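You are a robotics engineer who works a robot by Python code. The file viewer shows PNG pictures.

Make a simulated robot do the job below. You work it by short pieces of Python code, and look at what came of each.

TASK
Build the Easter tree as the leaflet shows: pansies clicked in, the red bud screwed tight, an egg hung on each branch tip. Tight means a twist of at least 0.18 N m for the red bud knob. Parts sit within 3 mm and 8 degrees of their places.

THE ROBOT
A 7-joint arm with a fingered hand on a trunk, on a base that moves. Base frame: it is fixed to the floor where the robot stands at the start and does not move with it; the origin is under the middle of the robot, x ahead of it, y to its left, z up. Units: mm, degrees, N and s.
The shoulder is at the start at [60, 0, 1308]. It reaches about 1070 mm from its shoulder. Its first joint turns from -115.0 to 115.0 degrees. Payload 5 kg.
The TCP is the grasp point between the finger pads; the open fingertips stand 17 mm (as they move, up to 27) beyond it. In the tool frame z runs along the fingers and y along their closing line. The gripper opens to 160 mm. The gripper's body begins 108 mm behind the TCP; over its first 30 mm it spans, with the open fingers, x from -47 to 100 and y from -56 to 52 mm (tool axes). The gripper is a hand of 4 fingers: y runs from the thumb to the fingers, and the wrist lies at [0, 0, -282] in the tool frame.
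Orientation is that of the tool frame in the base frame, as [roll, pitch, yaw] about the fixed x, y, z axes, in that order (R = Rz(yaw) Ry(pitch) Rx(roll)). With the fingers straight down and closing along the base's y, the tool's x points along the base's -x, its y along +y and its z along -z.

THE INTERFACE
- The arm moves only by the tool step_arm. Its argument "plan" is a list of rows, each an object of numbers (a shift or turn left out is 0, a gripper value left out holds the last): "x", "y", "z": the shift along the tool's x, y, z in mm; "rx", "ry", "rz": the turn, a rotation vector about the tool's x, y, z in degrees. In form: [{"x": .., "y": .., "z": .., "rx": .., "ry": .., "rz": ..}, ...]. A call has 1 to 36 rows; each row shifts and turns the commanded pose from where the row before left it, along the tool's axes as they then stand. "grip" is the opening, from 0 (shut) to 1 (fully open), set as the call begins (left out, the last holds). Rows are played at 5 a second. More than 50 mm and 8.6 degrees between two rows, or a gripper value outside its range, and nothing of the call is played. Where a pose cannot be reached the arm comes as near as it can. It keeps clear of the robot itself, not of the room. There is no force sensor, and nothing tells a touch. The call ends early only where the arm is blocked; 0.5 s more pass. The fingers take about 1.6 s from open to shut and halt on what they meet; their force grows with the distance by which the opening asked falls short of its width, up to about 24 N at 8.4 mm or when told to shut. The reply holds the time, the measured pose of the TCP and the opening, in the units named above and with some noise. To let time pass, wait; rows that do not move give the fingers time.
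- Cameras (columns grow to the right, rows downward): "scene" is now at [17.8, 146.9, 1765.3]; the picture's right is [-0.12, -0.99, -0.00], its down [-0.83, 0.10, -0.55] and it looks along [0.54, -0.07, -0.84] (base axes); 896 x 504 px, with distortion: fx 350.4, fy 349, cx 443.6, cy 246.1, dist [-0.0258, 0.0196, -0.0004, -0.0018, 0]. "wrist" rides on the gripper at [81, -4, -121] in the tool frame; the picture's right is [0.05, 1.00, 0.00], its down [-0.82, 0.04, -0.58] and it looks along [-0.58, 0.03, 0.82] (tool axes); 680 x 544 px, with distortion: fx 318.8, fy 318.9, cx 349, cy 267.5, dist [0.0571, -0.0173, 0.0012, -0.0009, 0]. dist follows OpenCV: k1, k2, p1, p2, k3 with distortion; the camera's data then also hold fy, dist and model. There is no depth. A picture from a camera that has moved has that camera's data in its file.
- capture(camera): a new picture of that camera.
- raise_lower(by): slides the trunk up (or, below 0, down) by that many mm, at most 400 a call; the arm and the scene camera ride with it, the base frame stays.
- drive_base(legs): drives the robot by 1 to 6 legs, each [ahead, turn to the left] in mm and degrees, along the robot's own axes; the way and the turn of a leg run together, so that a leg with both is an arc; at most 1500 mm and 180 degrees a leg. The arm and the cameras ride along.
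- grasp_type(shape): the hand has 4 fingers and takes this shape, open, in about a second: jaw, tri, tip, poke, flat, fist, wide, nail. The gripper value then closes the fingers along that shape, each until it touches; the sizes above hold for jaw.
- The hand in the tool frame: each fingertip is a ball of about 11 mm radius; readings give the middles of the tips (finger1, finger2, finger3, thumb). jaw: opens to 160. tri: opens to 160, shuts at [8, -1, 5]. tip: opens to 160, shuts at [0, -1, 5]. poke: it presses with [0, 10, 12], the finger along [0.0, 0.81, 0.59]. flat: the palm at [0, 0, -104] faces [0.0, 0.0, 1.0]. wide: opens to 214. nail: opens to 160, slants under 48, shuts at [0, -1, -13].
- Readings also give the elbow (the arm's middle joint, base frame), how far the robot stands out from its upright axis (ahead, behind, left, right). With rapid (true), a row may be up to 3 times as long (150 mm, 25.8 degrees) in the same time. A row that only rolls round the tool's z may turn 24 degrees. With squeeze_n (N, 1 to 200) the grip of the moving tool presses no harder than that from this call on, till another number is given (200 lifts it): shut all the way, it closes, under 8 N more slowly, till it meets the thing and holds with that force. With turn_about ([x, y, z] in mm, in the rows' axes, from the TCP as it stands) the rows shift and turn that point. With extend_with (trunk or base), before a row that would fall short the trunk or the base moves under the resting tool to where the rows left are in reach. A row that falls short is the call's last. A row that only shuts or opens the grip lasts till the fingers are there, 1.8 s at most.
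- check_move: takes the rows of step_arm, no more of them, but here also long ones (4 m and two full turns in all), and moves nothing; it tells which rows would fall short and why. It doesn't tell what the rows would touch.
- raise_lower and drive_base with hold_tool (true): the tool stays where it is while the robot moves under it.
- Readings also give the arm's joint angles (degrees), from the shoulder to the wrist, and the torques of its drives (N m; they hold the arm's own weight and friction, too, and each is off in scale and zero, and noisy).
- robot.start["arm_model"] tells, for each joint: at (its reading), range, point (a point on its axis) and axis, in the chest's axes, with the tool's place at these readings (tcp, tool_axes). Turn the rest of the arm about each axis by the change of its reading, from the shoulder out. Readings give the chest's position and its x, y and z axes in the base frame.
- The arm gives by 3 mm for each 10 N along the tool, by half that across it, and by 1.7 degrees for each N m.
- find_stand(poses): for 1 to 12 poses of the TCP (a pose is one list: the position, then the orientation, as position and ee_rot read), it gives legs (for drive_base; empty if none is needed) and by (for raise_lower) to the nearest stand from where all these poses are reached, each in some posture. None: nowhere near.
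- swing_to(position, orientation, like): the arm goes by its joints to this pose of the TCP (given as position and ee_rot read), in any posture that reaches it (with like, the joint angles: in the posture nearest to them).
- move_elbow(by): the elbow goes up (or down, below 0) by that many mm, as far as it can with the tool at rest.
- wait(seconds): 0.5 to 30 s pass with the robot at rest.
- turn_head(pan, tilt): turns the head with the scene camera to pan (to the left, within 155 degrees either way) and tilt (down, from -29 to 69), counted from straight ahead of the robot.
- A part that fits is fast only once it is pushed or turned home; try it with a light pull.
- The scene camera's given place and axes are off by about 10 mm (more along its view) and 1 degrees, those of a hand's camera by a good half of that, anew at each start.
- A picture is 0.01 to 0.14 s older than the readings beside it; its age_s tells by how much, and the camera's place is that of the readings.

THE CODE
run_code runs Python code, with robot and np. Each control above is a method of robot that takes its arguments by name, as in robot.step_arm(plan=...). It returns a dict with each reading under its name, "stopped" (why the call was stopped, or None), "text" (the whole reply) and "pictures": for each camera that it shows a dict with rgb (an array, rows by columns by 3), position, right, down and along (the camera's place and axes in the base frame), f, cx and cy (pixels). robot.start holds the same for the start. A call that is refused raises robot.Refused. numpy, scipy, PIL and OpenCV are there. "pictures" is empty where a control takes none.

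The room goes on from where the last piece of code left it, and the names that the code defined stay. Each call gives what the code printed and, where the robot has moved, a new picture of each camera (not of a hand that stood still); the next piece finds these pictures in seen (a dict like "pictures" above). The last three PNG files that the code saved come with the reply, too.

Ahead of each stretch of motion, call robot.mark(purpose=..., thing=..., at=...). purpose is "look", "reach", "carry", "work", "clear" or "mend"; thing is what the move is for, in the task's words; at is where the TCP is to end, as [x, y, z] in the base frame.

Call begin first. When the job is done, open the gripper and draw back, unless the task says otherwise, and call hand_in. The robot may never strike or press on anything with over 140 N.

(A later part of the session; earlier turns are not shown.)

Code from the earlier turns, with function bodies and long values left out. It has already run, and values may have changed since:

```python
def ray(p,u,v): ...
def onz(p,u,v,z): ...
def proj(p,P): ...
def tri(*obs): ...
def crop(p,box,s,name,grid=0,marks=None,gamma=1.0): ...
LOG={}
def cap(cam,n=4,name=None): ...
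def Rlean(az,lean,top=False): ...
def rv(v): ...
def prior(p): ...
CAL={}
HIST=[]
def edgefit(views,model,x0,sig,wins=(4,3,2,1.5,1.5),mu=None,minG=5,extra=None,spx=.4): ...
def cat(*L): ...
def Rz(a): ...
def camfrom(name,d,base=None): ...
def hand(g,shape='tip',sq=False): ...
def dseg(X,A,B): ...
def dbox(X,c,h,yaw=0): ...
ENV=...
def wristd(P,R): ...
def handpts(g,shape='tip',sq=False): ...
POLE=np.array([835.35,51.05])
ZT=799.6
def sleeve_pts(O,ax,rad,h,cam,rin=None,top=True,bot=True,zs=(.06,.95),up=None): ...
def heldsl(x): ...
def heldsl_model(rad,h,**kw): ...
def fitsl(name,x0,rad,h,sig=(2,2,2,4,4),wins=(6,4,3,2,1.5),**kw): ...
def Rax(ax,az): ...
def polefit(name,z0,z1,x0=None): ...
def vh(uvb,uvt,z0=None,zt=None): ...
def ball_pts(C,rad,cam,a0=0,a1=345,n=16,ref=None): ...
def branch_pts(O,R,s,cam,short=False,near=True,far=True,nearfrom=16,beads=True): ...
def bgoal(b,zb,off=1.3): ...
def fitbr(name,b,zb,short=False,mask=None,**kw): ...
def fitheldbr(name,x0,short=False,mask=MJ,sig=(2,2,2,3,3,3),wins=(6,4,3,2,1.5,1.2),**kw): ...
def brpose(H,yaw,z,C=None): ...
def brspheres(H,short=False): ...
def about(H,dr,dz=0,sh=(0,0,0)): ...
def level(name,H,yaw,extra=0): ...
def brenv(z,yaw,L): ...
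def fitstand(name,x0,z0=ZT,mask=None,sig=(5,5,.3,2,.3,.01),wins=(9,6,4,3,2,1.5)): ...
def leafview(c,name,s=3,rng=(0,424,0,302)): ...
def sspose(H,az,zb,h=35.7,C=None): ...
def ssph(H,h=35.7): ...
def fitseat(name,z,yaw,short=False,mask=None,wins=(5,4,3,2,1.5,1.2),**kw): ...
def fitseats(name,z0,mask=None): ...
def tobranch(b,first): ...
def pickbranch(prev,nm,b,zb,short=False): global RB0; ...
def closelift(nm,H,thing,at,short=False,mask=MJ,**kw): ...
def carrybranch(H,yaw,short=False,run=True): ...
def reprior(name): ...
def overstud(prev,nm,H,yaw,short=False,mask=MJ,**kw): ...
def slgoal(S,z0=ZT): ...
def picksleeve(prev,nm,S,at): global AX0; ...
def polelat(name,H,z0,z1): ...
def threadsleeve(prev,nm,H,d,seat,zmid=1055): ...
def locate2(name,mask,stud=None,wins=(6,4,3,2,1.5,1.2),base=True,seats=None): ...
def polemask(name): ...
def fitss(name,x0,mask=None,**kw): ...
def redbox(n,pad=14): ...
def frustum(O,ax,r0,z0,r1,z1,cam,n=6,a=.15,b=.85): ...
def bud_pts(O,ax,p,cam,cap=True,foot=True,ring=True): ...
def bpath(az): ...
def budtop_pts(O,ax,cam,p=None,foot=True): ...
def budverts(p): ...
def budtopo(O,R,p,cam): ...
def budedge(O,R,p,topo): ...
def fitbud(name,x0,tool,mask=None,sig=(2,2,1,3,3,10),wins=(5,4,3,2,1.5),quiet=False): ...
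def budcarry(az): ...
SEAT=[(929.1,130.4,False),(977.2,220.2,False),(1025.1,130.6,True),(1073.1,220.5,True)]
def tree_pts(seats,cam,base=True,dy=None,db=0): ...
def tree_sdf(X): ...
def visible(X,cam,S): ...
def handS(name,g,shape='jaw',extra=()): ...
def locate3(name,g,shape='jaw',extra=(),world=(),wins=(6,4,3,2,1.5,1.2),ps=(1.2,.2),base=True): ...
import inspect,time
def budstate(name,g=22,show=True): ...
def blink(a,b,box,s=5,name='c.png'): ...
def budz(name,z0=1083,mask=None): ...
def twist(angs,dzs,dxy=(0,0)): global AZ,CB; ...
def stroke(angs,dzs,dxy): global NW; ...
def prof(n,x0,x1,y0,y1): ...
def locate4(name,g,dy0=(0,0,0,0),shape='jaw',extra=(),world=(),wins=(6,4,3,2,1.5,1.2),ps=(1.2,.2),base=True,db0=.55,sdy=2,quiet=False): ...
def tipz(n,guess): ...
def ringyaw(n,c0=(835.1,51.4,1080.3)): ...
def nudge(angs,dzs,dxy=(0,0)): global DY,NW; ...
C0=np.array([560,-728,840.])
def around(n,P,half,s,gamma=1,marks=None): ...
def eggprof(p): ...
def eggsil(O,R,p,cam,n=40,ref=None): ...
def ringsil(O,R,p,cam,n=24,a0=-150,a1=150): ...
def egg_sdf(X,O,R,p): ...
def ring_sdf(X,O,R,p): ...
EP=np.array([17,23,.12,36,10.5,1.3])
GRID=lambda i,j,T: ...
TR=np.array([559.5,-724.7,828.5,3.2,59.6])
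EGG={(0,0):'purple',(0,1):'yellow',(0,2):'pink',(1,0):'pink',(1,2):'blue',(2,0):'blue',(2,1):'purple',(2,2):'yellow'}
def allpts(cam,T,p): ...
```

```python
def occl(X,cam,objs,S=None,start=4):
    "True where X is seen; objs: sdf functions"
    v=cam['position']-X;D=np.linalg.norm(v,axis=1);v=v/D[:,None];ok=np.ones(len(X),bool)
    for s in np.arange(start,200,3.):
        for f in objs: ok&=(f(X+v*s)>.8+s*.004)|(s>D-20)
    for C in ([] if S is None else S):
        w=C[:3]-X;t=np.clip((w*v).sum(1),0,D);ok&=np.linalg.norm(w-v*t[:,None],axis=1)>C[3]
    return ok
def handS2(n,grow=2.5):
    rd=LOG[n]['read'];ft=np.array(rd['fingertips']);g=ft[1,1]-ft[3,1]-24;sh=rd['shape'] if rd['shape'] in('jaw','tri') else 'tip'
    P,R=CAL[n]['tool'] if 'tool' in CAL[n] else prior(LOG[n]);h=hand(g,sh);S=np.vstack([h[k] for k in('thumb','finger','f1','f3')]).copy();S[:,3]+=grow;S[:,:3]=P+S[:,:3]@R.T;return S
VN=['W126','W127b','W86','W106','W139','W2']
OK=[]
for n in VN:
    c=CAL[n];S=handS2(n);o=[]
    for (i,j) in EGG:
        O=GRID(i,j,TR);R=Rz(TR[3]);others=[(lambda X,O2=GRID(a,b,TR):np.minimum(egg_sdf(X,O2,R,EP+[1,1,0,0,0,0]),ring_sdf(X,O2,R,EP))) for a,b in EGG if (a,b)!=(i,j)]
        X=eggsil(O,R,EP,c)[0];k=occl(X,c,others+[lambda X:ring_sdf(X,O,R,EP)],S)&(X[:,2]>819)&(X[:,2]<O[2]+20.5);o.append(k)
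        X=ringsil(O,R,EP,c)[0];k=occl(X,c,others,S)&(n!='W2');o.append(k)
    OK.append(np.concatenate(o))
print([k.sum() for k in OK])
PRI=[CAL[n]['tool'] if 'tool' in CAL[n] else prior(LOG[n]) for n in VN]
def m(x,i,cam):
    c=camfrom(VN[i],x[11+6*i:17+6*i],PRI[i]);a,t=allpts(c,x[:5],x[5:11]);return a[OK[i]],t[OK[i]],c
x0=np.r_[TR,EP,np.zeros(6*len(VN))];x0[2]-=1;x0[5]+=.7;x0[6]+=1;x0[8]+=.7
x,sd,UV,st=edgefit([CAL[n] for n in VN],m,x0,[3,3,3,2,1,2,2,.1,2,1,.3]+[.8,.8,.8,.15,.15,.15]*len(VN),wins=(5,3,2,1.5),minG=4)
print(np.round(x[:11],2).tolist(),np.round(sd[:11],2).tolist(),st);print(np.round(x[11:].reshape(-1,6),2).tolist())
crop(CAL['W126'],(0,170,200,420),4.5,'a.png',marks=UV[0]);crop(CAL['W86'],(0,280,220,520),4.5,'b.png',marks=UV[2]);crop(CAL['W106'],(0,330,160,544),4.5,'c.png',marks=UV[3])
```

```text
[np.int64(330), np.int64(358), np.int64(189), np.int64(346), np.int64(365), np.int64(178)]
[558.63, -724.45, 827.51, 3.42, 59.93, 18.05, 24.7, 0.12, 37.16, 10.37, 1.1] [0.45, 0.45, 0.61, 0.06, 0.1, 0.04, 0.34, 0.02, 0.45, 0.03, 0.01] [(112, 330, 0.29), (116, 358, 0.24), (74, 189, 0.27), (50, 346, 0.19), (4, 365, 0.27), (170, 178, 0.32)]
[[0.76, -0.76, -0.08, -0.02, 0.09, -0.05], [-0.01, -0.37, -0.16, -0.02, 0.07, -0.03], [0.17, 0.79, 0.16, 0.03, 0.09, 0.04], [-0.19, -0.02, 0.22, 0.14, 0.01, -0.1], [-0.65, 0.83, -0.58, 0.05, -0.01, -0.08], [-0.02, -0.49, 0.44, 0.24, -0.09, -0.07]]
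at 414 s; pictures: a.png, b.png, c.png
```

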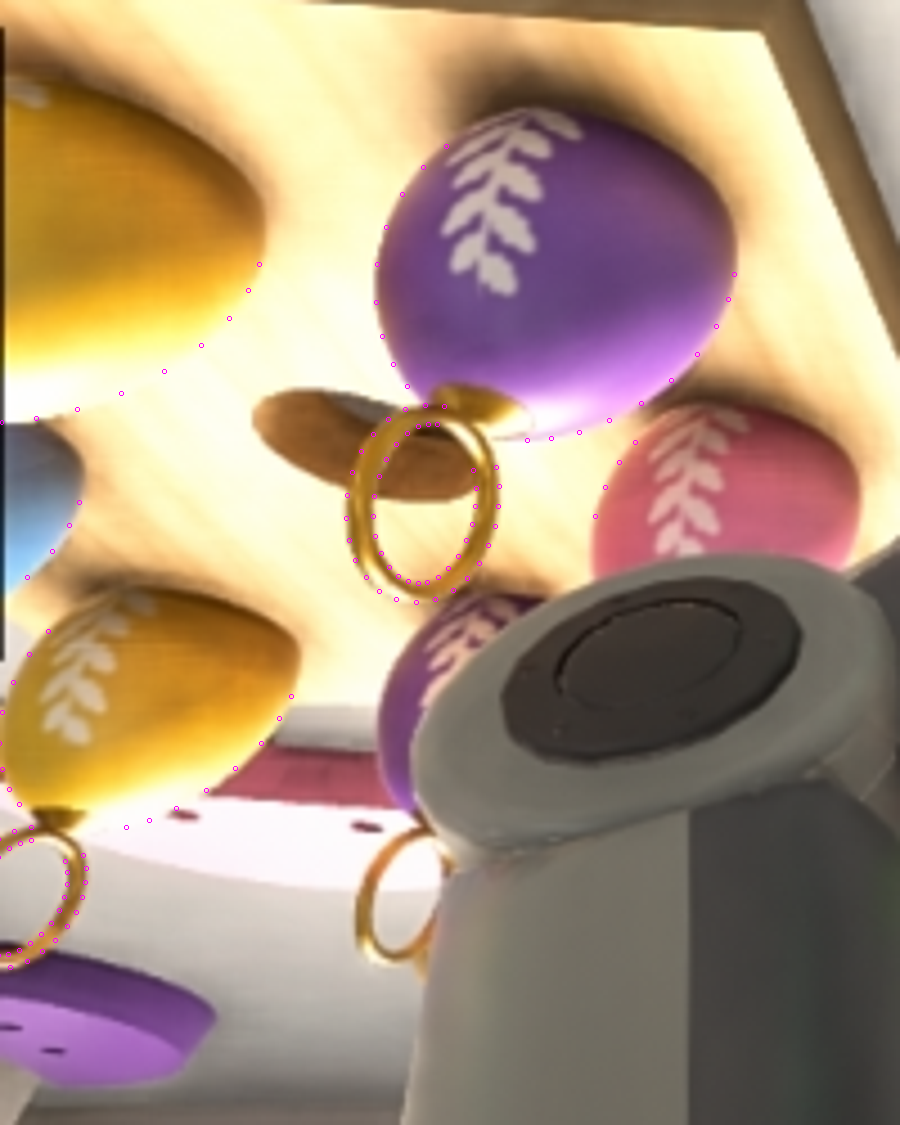

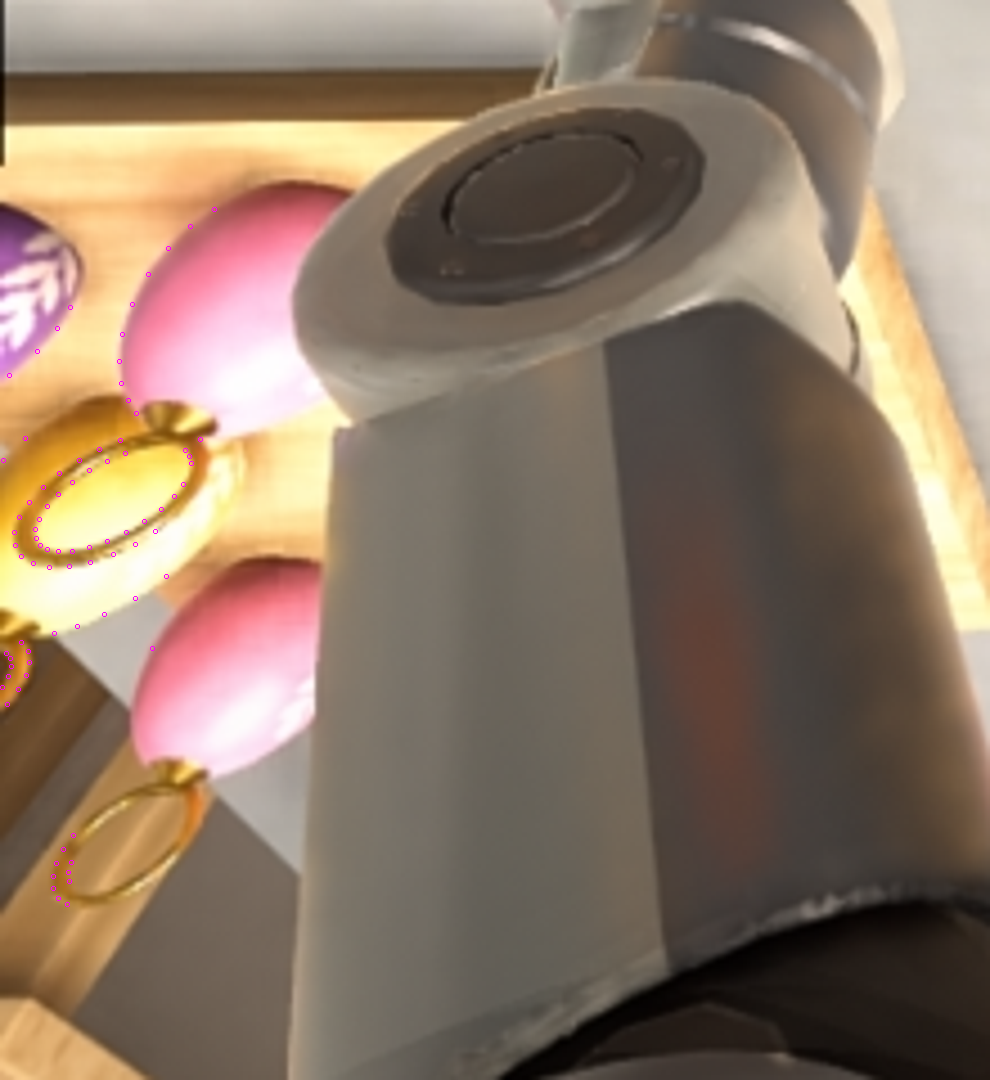

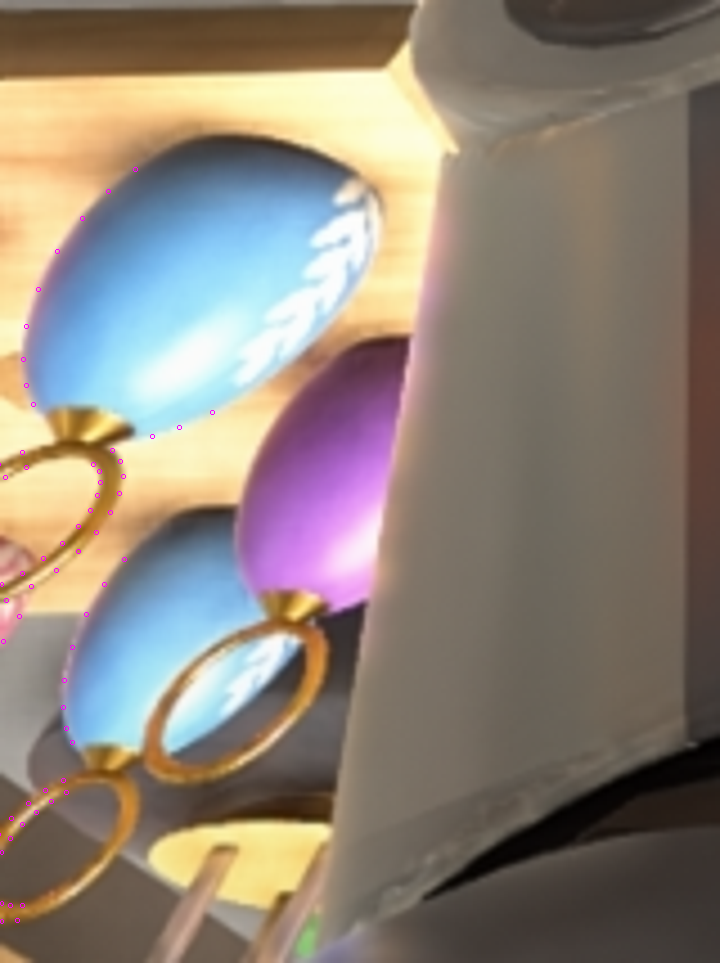

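```python
TR=x[:5].copy();EP=x[5:11].copy()
seen_=set()
for h in HIST:
    d=h[2]
    if d['shape']!='jaw':
        key=(d['shape'],round(d['opening']/3),round(d['fingertips'][0][1]/5))
        if key not in seen_: seen_.add(key);print(d['time'],d['shape'],d['opening'],d['fingertips'])
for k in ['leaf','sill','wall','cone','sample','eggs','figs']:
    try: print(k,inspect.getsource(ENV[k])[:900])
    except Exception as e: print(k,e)
```

```text
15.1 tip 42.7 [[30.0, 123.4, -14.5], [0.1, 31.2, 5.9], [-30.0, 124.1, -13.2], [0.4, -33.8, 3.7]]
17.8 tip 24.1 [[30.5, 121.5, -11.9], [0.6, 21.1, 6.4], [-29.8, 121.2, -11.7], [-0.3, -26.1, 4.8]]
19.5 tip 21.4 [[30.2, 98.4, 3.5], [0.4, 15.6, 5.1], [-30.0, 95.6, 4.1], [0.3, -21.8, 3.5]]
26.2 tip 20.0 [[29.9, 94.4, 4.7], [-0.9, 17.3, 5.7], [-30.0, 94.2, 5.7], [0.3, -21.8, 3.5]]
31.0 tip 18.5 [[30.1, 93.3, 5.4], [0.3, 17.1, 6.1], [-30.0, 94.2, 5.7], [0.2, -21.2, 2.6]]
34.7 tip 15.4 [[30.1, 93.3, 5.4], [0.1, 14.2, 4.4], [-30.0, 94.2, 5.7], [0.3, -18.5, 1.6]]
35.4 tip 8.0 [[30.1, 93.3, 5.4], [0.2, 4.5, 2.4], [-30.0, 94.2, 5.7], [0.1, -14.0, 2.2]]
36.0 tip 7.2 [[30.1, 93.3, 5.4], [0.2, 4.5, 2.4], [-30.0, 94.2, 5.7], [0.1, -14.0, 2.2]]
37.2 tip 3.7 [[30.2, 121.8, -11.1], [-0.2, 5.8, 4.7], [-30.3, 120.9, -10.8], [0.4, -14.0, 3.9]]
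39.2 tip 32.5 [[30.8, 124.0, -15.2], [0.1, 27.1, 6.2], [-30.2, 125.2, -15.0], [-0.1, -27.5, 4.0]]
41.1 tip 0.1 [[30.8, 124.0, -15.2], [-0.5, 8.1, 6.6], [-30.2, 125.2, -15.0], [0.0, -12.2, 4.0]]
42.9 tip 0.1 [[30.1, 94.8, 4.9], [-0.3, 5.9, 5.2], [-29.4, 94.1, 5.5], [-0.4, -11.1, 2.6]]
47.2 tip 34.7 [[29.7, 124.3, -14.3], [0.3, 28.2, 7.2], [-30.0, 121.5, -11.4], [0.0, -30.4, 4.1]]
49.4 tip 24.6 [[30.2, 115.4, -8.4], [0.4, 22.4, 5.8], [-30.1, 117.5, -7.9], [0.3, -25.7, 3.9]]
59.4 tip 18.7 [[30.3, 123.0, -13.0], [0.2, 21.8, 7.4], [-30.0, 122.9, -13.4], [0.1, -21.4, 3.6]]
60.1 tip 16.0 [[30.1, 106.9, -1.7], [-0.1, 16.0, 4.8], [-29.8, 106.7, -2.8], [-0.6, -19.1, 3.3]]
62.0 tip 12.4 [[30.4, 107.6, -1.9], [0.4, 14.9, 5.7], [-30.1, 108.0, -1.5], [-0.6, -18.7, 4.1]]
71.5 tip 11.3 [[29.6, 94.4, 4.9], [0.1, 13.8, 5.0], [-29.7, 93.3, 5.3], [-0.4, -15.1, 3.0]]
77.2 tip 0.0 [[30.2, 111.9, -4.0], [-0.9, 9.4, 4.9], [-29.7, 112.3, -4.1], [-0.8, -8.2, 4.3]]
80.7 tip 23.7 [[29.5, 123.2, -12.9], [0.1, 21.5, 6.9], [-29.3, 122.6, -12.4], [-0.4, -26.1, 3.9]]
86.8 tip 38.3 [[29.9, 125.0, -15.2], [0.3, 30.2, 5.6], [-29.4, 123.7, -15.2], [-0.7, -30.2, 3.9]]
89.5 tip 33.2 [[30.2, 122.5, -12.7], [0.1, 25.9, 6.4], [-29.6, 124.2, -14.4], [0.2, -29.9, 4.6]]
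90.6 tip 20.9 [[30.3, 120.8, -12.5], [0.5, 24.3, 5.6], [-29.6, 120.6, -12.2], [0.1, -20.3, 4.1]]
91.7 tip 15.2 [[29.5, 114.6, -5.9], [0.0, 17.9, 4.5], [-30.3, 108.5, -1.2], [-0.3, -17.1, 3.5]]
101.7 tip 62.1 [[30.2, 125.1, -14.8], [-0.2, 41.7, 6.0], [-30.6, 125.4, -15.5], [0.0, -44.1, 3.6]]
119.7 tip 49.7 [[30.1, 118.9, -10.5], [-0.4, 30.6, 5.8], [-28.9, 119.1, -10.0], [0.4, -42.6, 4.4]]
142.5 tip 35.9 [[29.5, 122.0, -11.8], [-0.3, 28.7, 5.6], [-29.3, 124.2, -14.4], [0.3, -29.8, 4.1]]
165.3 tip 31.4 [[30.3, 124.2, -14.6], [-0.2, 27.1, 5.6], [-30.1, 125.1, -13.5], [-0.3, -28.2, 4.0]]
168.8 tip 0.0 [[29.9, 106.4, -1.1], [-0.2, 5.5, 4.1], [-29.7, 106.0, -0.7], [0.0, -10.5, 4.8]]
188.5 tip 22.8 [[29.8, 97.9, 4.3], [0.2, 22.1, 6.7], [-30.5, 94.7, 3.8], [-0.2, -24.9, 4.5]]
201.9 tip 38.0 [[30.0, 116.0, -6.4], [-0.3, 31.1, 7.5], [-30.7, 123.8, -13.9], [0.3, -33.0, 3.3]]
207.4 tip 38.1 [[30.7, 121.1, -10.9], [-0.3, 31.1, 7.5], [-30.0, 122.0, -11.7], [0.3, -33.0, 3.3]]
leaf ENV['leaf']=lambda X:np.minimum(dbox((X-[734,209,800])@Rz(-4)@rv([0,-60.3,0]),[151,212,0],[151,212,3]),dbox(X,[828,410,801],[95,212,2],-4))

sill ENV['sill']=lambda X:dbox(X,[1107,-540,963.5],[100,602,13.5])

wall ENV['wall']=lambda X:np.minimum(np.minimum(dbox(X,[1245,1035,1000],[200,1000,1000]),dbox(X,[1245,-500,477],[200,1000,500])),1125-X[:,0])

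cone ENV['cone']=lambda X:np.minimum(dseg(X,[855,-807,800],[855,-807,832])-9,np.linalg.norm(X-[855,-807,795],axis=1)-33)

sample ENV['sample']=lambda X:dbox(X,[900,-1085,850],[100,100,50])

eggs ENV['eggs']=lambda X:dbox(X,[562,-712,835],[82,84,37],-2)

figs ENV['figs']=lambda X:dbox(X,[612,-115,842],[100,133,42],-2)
at 414 s; pictures: none, as the robot has not moved
```

```python
crop(CAL['W165'],(0,0,680,400),2,'a.png',grid=40)
crop(CAL['W166'],(0,0,680,400),2,'b.png',grid=40)
crop(CAL['W146'],(0,0,680,544),2,'c.png',grid=40)
```

```text
at 414 s; pictures: a.png, b.png, c.png
```

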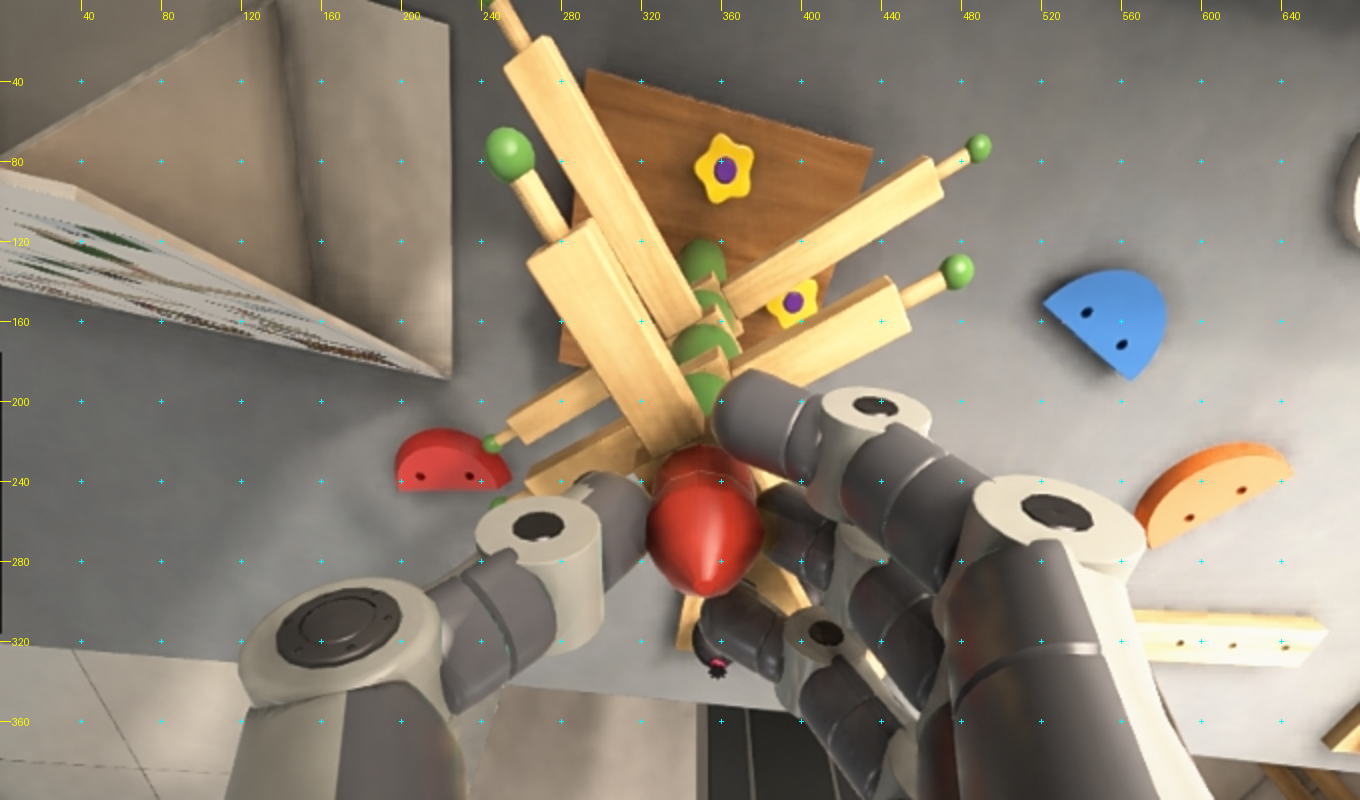

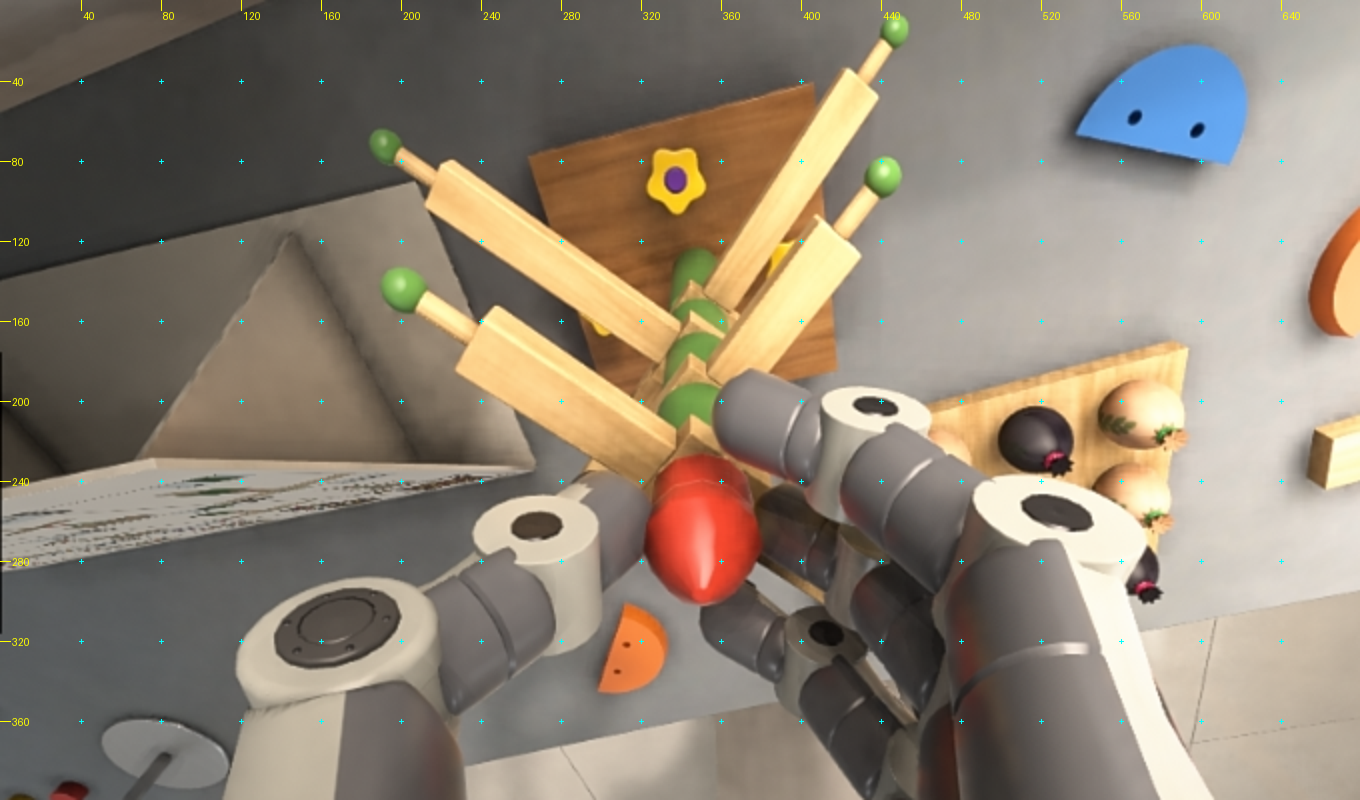

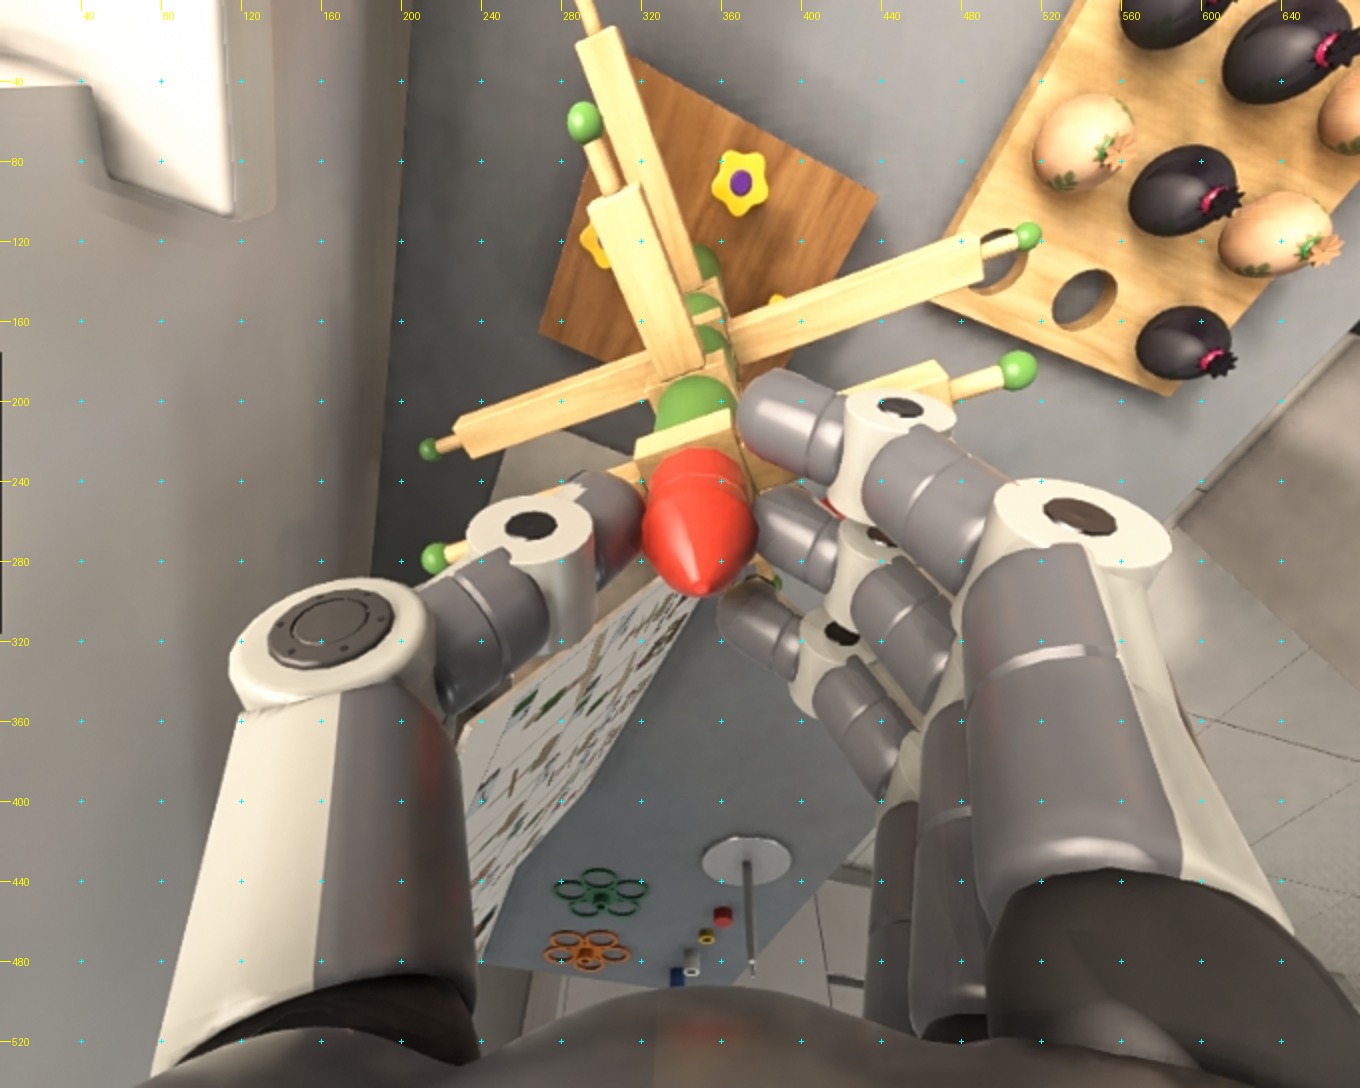

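```python
print('leaf top',tri((CAL['W165'],37,99),(CAL['W166'],78,234)),tri((CAL['W165'],38,93),(CAL['W166'],79,229)))
print('leaf foot',onz(CAL['W165'],224,188,802),onz(CAL['W166'],267,234,802))
print('plate back',onz(CAL['W165'],224,12,802),onz(CAL['W166'],207,90,802))
print('prop',onz(CAL['W165'],138,0,803),onz(CAL['W166'],145,115,803))
print('sill',onz(CAL['W146'],115,107,977),onz(CAL['W146'],54,88,977),onz(CAL['W146'],44,42,977),onz(CAL['W146'],110,2,977))
print('wall foot',onz(CAL['W146'],204,10,800),onz(CAL['W146'],186,280,800),onz(CAL['W166'],5,52,800),onz(CAL['W166'],120,5,800))
crop(CAL['W2'],(60,180,400,420),4,'a.png',grid=20)
p=cap('scene',6,'S3');crop(p,(600,200,860,380),5.5,'b.png',grid=20)
```

```text
leaf top (array([ 879.4,  196.8, 1066.1]), [0.2, 0.2]) (array([ 880.1,  200.8, 1059.5]), [0.3, 0.3])
leaf foot [730.4 211.  802. ] [728.8 210.8 802. ]
plate back [921.3 194.5 802. ] [921.2 195.4 802. ]
prop [916.8 277.3 803. ] [917.5 279.1 803. ]
sill [1006.4   61.5  977. ] [1043.4   63.3  977. ] [1045.2   36.9  977. ] [1005.5    1.1  977. ]
wall foot [1013.1   -1.3  800. ] [1009.5  372.4  800. ] [1009.8  383.   800. ] [1010.2  239.4  800. ]
at 414 s; pictures: a.png, b.png
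```

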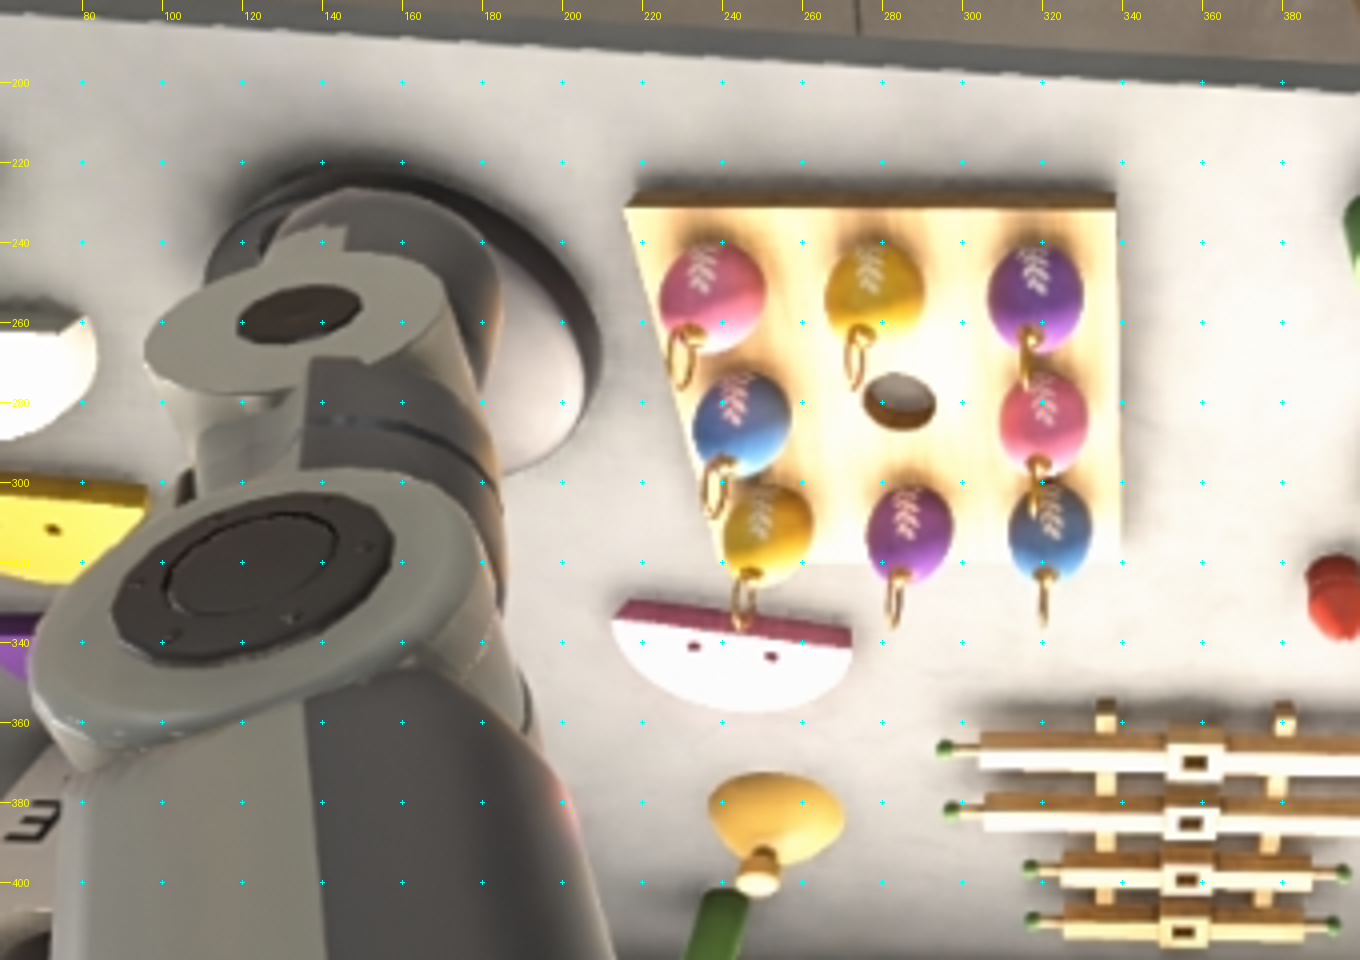

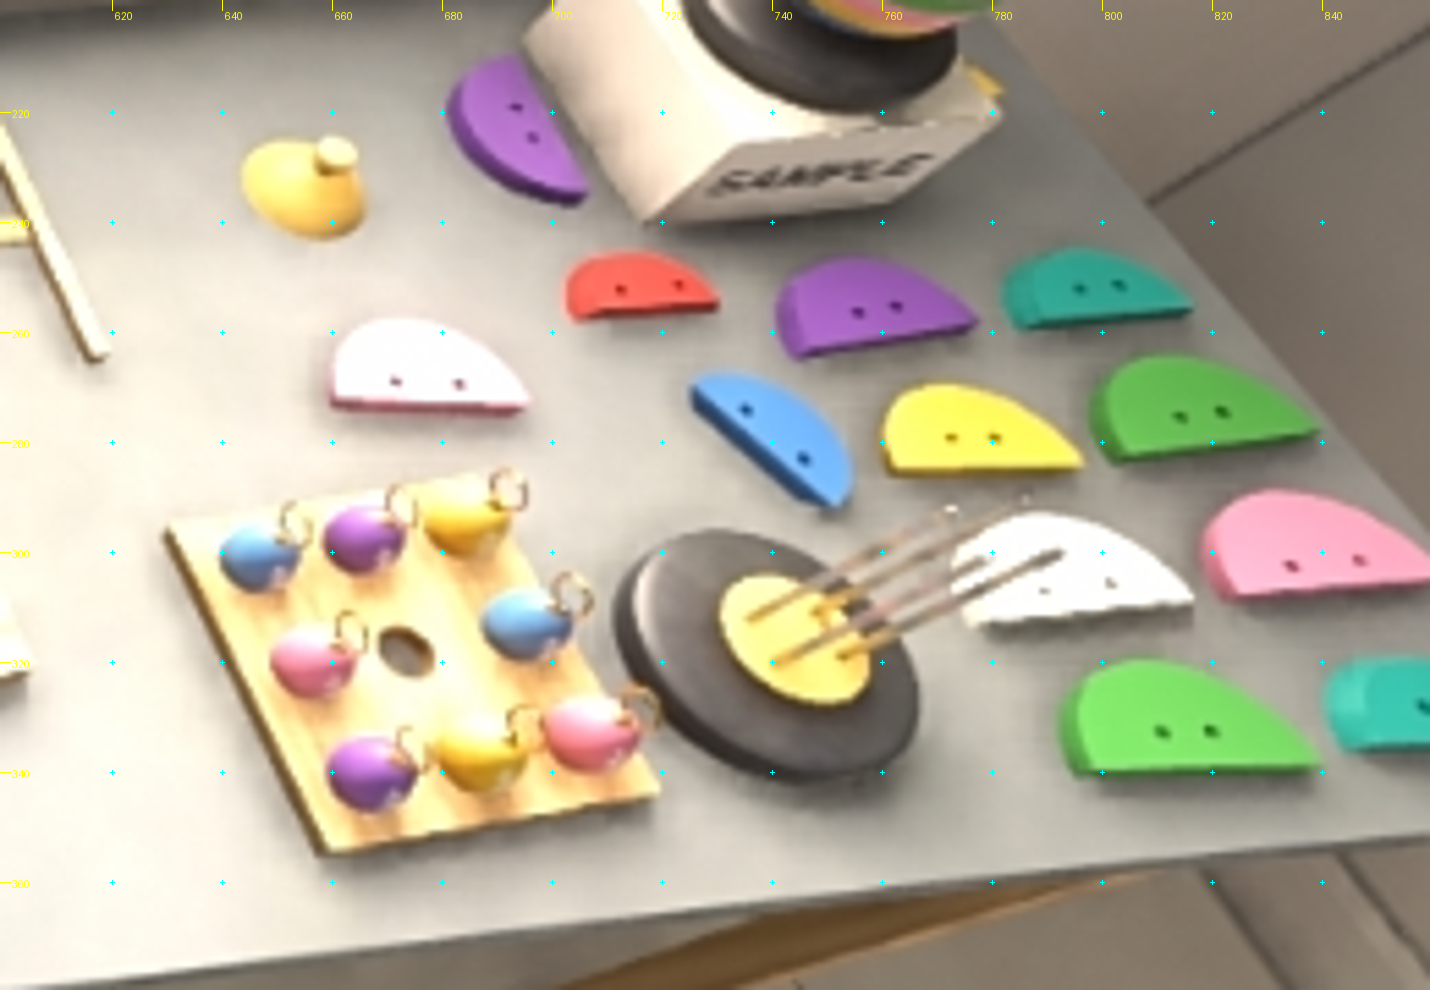

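```python
c=CAL['S2'];print(np.round(proj(c,np.array([GRID(i,j,TR)+[0,0,37.2] for i,j in EGG])),1).tolist())
print('disc edge W2',[np.round(onz(CAL['W2'],u,v,800)).tolist() for u,v in[(209,268),(200,244),(180,229),(150,222),(120,236),(110,250)]])
print('disc edge S',[np.round(onz(c,u,v,800)).tolist() for u,v in[(711.5,315),(718,328),(733,339),(750,341.5)]],[np.round(onz(c,u,v,818)).tolist() for u,v in[(730,295.5),(752,303),(766,322),(716,301)]])
for zb in (818,824): print('plate',onz(c,744,315.5,zb))
for b,t in [((736,312),(772,292.5)),((747,308.5),(786,290.5)),((741,320),(778,302)),((753,319),(792,300.5))]:
    B=onz(c,*b,822);o,d=ray(c,*t);s=((B[:2]-o[:2])@d[:2])/(d[:2]@d[:2]);print(np.round(B),np.round(o+s*d))
print('half disc',[np.round(onz(CAL['W2'],u,v,812)).tolist() for u,v in[(212.5,334),(272,341),(248,357)]])
print('blue',[np.round(onz(c,u,v,812)).tolist() for u,v in[(725,270),(753,289)]])
print('tray',[np.round(onz(CAL['W2'],u,v,813),1).tolist() for u,v in[(215.3,231.3),(338.3,231.3),(340,320.5)]],onz(CAL['W126'],169,176.5,813),onz(CAL['W127b'],151,184,813),tri((CAL['W126'],169,176.5),(CAL['W2'],338.3,231.3)))
```

```text
[[674.4, 335.0], [695.1, 331.3], [715.6, 327.7], [663.3, 314.2], [703.1, 307.3], [652.9, 294.6], [672.3, 291.4], [691.5, 288.2]]
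disc edge W2 [[550.0, -848.0, 800.0], [505.0, -853.0, 800.0], [480.0, -877.0, 800.0], [471.0, -917.0, 800.0], [498.0, -967.0, 800.0], [525.0, -990.0, 800.0]]
disc edge S [[558.0, -850.0, 800.0], [518.0, -848.0, 800.0], [483.0, -873.0, 800.0], [471.0, -917.0, 800.0]] [[605.0, -922.0, 818.0], [575.0, -973.0, 818.0], [516.0, -978.0, 818.0], [593.0, -871.0, 818.0]]
plate [ 540.9 -927.2  818. ]
plate [ 539.2 -921.6  824. ]
[ 552. -907.  822.] [ 553. -907.  954.]
[ 559. -944.  822.] [ 554. -946.  953.]
[ 528. -907.  822.] [ 527. -908.  952.]
[ 527. -943.  822.] [ 527. -943.  953.]
half disc [[693.0, -863.0, 812.0], [706.0, -756.0, 812.0], [755.0, -806.0, 812.0]]
blue [[692.0, -960.0, 812.0], [620.0, -1008.0, 812.0]]
tray [[473.0, -820.0, 813.0], [461.1, -640.6, 813.0], [643.9, -629.5, 813.0]] [ 462.1 -638.7  813. ] [ 462.9 -639.2  813. ] (array([ 463.6, -640.3,  810. ]), [0.8, 0.8])
at 414 s; pictures: none, as the robot has not moved
```

```python
SEAT0=list(SEAT);YAW=np.array([s[1] for s in SEAT])+np.array([-1.0,-1.7,-2.8,-4.15])
def dcyl(X,c,rad,z0,z1):
    q=np.c_[np.hypot(X[:,0]-c[0],X[:,1]-c[1])-rad,np.abs(X[:,2]-(z0+z1)/2)-(z1-z0)/2];return np.linalg.norm(np.maximum(q,0),axis=1)+np.minimum(q.max(1),0)
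def dbranch(X,k):
    z,_,s=SEAT[k];L=(X-np.r_[POLE,z])@Rz(YAW[k]);L[:,0]=np.abs(L[:,0]);e=68.6 if s else 108.6
    bx=lambda h:np.linalg.norm(np.maximum(np.abs(L)-h,0),axis=1)
    return np.minimum.reduce([bx([e,7.9,5.8]),bx([14,14,6]),dseg(L,[e,0,0],[e+17,0,0])-2.5,np.linalg.norm(L-[e+17.1,0,0],axis=1)-4.9])
def degg(X,O,R): return np.minimum(egg_sdf(X,O,R,EP),ring_sdf(X,O,R,EP))
def dprop(X):
    L=(X-[730,211,800])@Rz(-4.5);return np.maximum.reduce([68-L[:,1],L[:,0]-186+np.clip(L[:,2],0,300)*.2,L[:,2]-255,L[:,2]*.57-L[:,0]])
E2=dict(table=lambda X:X[:,2]-ZT,trunk=lambda X:dcyl(X,POLE,14.5,835,1121),base=lambda X:dbox(X,[*POLE,817],[75,75,18],-3.7),
 pansy=lambda X:dcyl(X,POLE,66,835,866),sill=ENV['sill'],wall=ENV['wall'],figs=ENV['figs'],
 leaf=lambda X:np.minimum(dbox((X-[730,211,802])@Rz(-4.9)@rv([0,-60.2,0]),[152,212,-3],[153,212,4]),dprop(X)),
 rods=lambda X:dbox(X,[540,-922,880],[19,25,78]),disc=lambda X:dcyl(X,[540,-917],71,800,825),flat=lambda X:np.minimum(dbox(X,[725,-808,805],[36,58,9],-7),dbox(X,[665,-990,805],[50,40,9])),
 tray=lambda X:dbox(X,[TR[0],TR[1],800],[91,91,12.5],TR[3]),cone=ENV['cone'],rack=ENV['rack'],sample=ENV['sample'])
for k in range(4): E2['b%d'%(k+1)]=(lambda X,k=k:dbranch(X,k))
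TIP={}
for k in range(4):
    for s in (0,180):
        a=(YAW[k]+s)%360;nm='b%d'%(k+1)+{0:'BL',1:'FL',2:'FR',3:'BR'}[int(a//90)];e=68.6 if SEAT[k][2] else 108.6
        TIP[nm]=dict(k=k,az=a,d=np.array([np.cos(np.radians(a)),np.sin(np.radians(a)),0]),z=SEAT[k][0],e=e)
def hungO(nm): t=TIP[nm];return np.r_[POLE,t['z']-6.8-EP[3]]+t['d']*(t['e']+6.5),Rz(t['az']-90)
print({k:(round(v['az'],1),np.round(hungO(k)[0]).tolist()) for k,v in TIP.items()})
def HS(g,shape):
    S=handpts(g,shape)
    if shape=='tip': h=hand(g,shape,True);S=np.vstack([S,h['f1'],h['f3']])
    return S
GP=np.array([0,1,5.]);HG=3.
def Rout(az,L,top=False): return Rlean(az+180,L,top)   # wrist leans towards az
def hangposes(nm,R):
    t=TIP[nm];C=lambda s,dz:np.r_[POLE,t['z']+dz-EP[3]+HG]+t['d']*(t['e']+s)-R@GP
    return [(C(34,0),R),(C(20,0),R),(C(6.5,0),R),(C(6.5,-7),R)]
def minc(ps,S,env):
    X=np.concatenate([P+S[:,:3]@R.T for P,R in ps]);rad=np.tile(S[:,3],len(ps));o={e:(f(X)-rad).min() for e,f in env.items()};k=min(o,key=o.get);return o[k],k
def envtree(hung):
    env={k:E2[k] for k in('trunk','base','pansy','sill','wall','figs','leaf','b1','b2','b3','b4')}
    for h in hung: env['e'+h]=(lambda X,OR=hungO(h):degg(X,*OR))
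    return env
LOW=['b1FL','b1BR','b2BL','b2FR'];UP=['b3FL','b3BR','b4BL','b4FR']
RELS=np.arange(-120,121,15);LS=[0,10,20,30,40];HT={}
t0=time.time()
for nm in TIP:
    env=envtree([h for h in (LOW if nm in LOW else LOW+UP) if h!=nm])
    for sh in('tip','jaw'):
        S=HS(46,sh)
        for top in(False,True):
            HT[nm,sh,top]=[[minc(hangposes(nm,Rout(TIP[nm]['az']+rel,L,top)),S,env)+(max(wristd(*p) for p in hangposes(nm,Rout(TIP[nm]['az']+rel,L,top))),) for rel in RELS] for L in LS]
print(time.time()-t0)
def showH(nm):
    for sh in('tip','jaw'):
        for top in(False,True):
            print(nm,sh,'top' if top else 'out','rel',' '.join('%7d'%a for a in RELS))
            for L,row in zip(LS,HT[nm,sh,top]): print('            L%2d'%L,' '.join('%3d%-3s%s'%(c,k[:3],'*' if w>765 else ' ') if c>0 else '   .   ' for c,k,w in row))
for nm in LOW: showH(nm)
```

```text
.       .       .       .       .       .       .       .       .       .       .   
            L10    .       .       .       .       .       .       .       .       .       .       .       .       .       .       .       .       .   
            L20    .       .       .       .       .       .       .       .       .       .       .       .       .       .       .       .       .   
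            L30    .       .       .       .       .       .      0b3      .       .       .       .       .       .       .       .       .       .   
            L40    .       .       .      4b1    10b3     6sil    3sil     .       .       .       .       .       .       .       .       .       .   
b2BL tip out rel    -120    -105     -90     -75     -60     -45     -30     -15       0      15      30      45      60      75      90     105     120
            L 0    .       .       .       .       .       .       .       .       .       .       .       .       .       .       .       .       .   
            L10    .       .       .       .       .       .       .       .       .       .       .       .       .       .       .       .       .   
            L20    .       .       .       .       .       .       .       .       .       .       .       .       .       .       .       .       .   
            L30    .       .       .       .       .       .       .       .       .       .       .       .       .       .       .       .       .   
            L40    .       .       .       .       .       .       .       .       .       .       .       .       .       .       .       .       .   
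b2BL tip top rel    -120    -105     -90     -75     -60     -45     -30     -15       0      15      30      45      60      75      90     105     120
            L 0    .       .       .       .       .       .       .       .       .       .       .       .       .       .       .       .       .   
            L10    .       .       .       .       .       .       .       .       .       .       .       .       .       .       .       .       .   
            L20    .       .       .       .       .       .       .       .       .       .       .       .       .       .       .       .       .   
            L30    .       .       .       .       .       .       .       .       .       .       .       .       .       .       .       .       .   
            L40    .       .       .       .       .       .       .       .       .       .       .       .       .       .       .       .       .   
b2BL jaw out rel    -120    -105     -90     -75     -60     -45     -30     -15       0      15      30      45      60      75      90     105     120
            L 0    .       .       .       .       .       .       .       .       .       .       .       .       .       .       .       .       .   
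            L10    .       .       .       .       .       .       .       .       .       .       .       .       .       .       .       .       .   
            L20    .       .       .       .       .       .       .       .       .       .      6lea*    .       .       .       .       .       .   
            L30    .       .       .       .       .       .       .       .       .       .       .       .       .       .       .       .       .   
            L40    .       .       .       .       .       .       .       .       .       .       .       .       .       .       .       .       .   
b2BL jaw top rel    -120    -105     -90     -75     -60     -45     -30     -15       0      15      30      45      60      75      90     105     120
            L 0    .       .       .       .       .       .       .       .       .       .       .       .       .       .       .       .       .   
            L10    .       .       .       .       .       .       .       .       .       .       .       .       .       .       .       .       .   
            L20    .       .       .       .       .       .       .       .       .       .       .       .       .       .       .       .       .   
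            L30    .       .       .       .       .       .       .       .       .       .       .       .       .       .       .       .       .   
            L40    .       .       .       .       .       .       .       .       .       .       .       .       .       .       .       .       .   
b2FR tip out rel    -120    -105     -90     -75     -60     -45     -30     -15       0      15      30      45      60      75      90     105     120
            L 0    .       .       .       .       .       .       .       .       .       .       .       .       .       .       .       .       .   
            L10    .       .       .       .       .       .       .       .       .       .       .       .       .       .       .       .       .   
            L20    .       .       .       .      2b4     9b4    15b4    18b4    20b4    20b4    17b4    13b2     5b2      .       .       .       .   
            L30    .       .       .       .      5b2    16b1    21b2    23b2    25b2    23b2    20b2    15b2     9b2     0b2      .       .       .   
            L40    .       .       .       .      5b1    20b2    22b2    24b2    26b2    21fig   21fig   18b2    11b2     4b2      .       .       .   
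b2FR tip top rel    -120    -105     -90     -75     -60     -45     -30     -15       0      15      30      45      60      75      90     105     120
            L 0    .       .       .       .       .       .       .       .       .       .       .       .       .       .       .       .       .   
            L10    .       .       .       .       .       .       .       .       .       .       .       .       .       .       .       .       .   
            L20    .       .       .       .       .       .       .       .       .       .       .       .       .       .       .       .       .   
            L30    .       .       .       .       .       .      0b4     2b4     2b4     3b4     0b4     1b4     3b4      .       .       .       .   
            L40    .       .       .      4b2    10b4    14b4    19b4    23b4    24b4    24b2    22b2    19b4     6b2      .       .       .       .   
b2FR jaw out rel    -120    -105     -90     -75     -60     -45     -30     -15       0      15      30      45      60      75      90     105     120
            L 0    .       .       .       .       .       .       .       .       .       .       .       .       .       .       .       .       .   
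            L10    .       .       .       .       .       .       .       .       .       .       .       .       .       .       .       .       .   
            L20    .       .       .       .       .       .      5b2    13b2    20b4    20b4    17b4    13b2     5b2      .       .       .       .   
            L30    .       .       .       .       .       .      3b2    11b2    17b2    22b2    20b2    15b2     9b2     0b2      .       .       .   
            L40    .       .       .       .       .       .      2b2     9b2    15b2    20b2    20fig   18b2    11b2     4b2      .       .       .   
b2FR jaw top rel    -120    -105     -90     -75     -60     -45     -30     -15       0      15      30      45      60      75      90     105     120
            L 0    .       .       .       .       .       .       .       .       .       .       .       .       .       .       .       .       .   
            L10    .       .       .       .       .       .       .       .       .       .       .       .       .       .       .       .       .   
            L20    .       .       .       .       .       .       .       .       .       .       .       .       .       .       .       .       .   
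            L30    .       .       .       .       .       .      0b4     2b4     2b4     3b4     0b4      .       .       .       .       .       .   
            L40    .       .       .      4b2    10b4    14b4    19b4    20b2    15b2     9b2     2b2      .       .       .       .       .       .
at 414 s; pictures: none, as the robot has not moved
```

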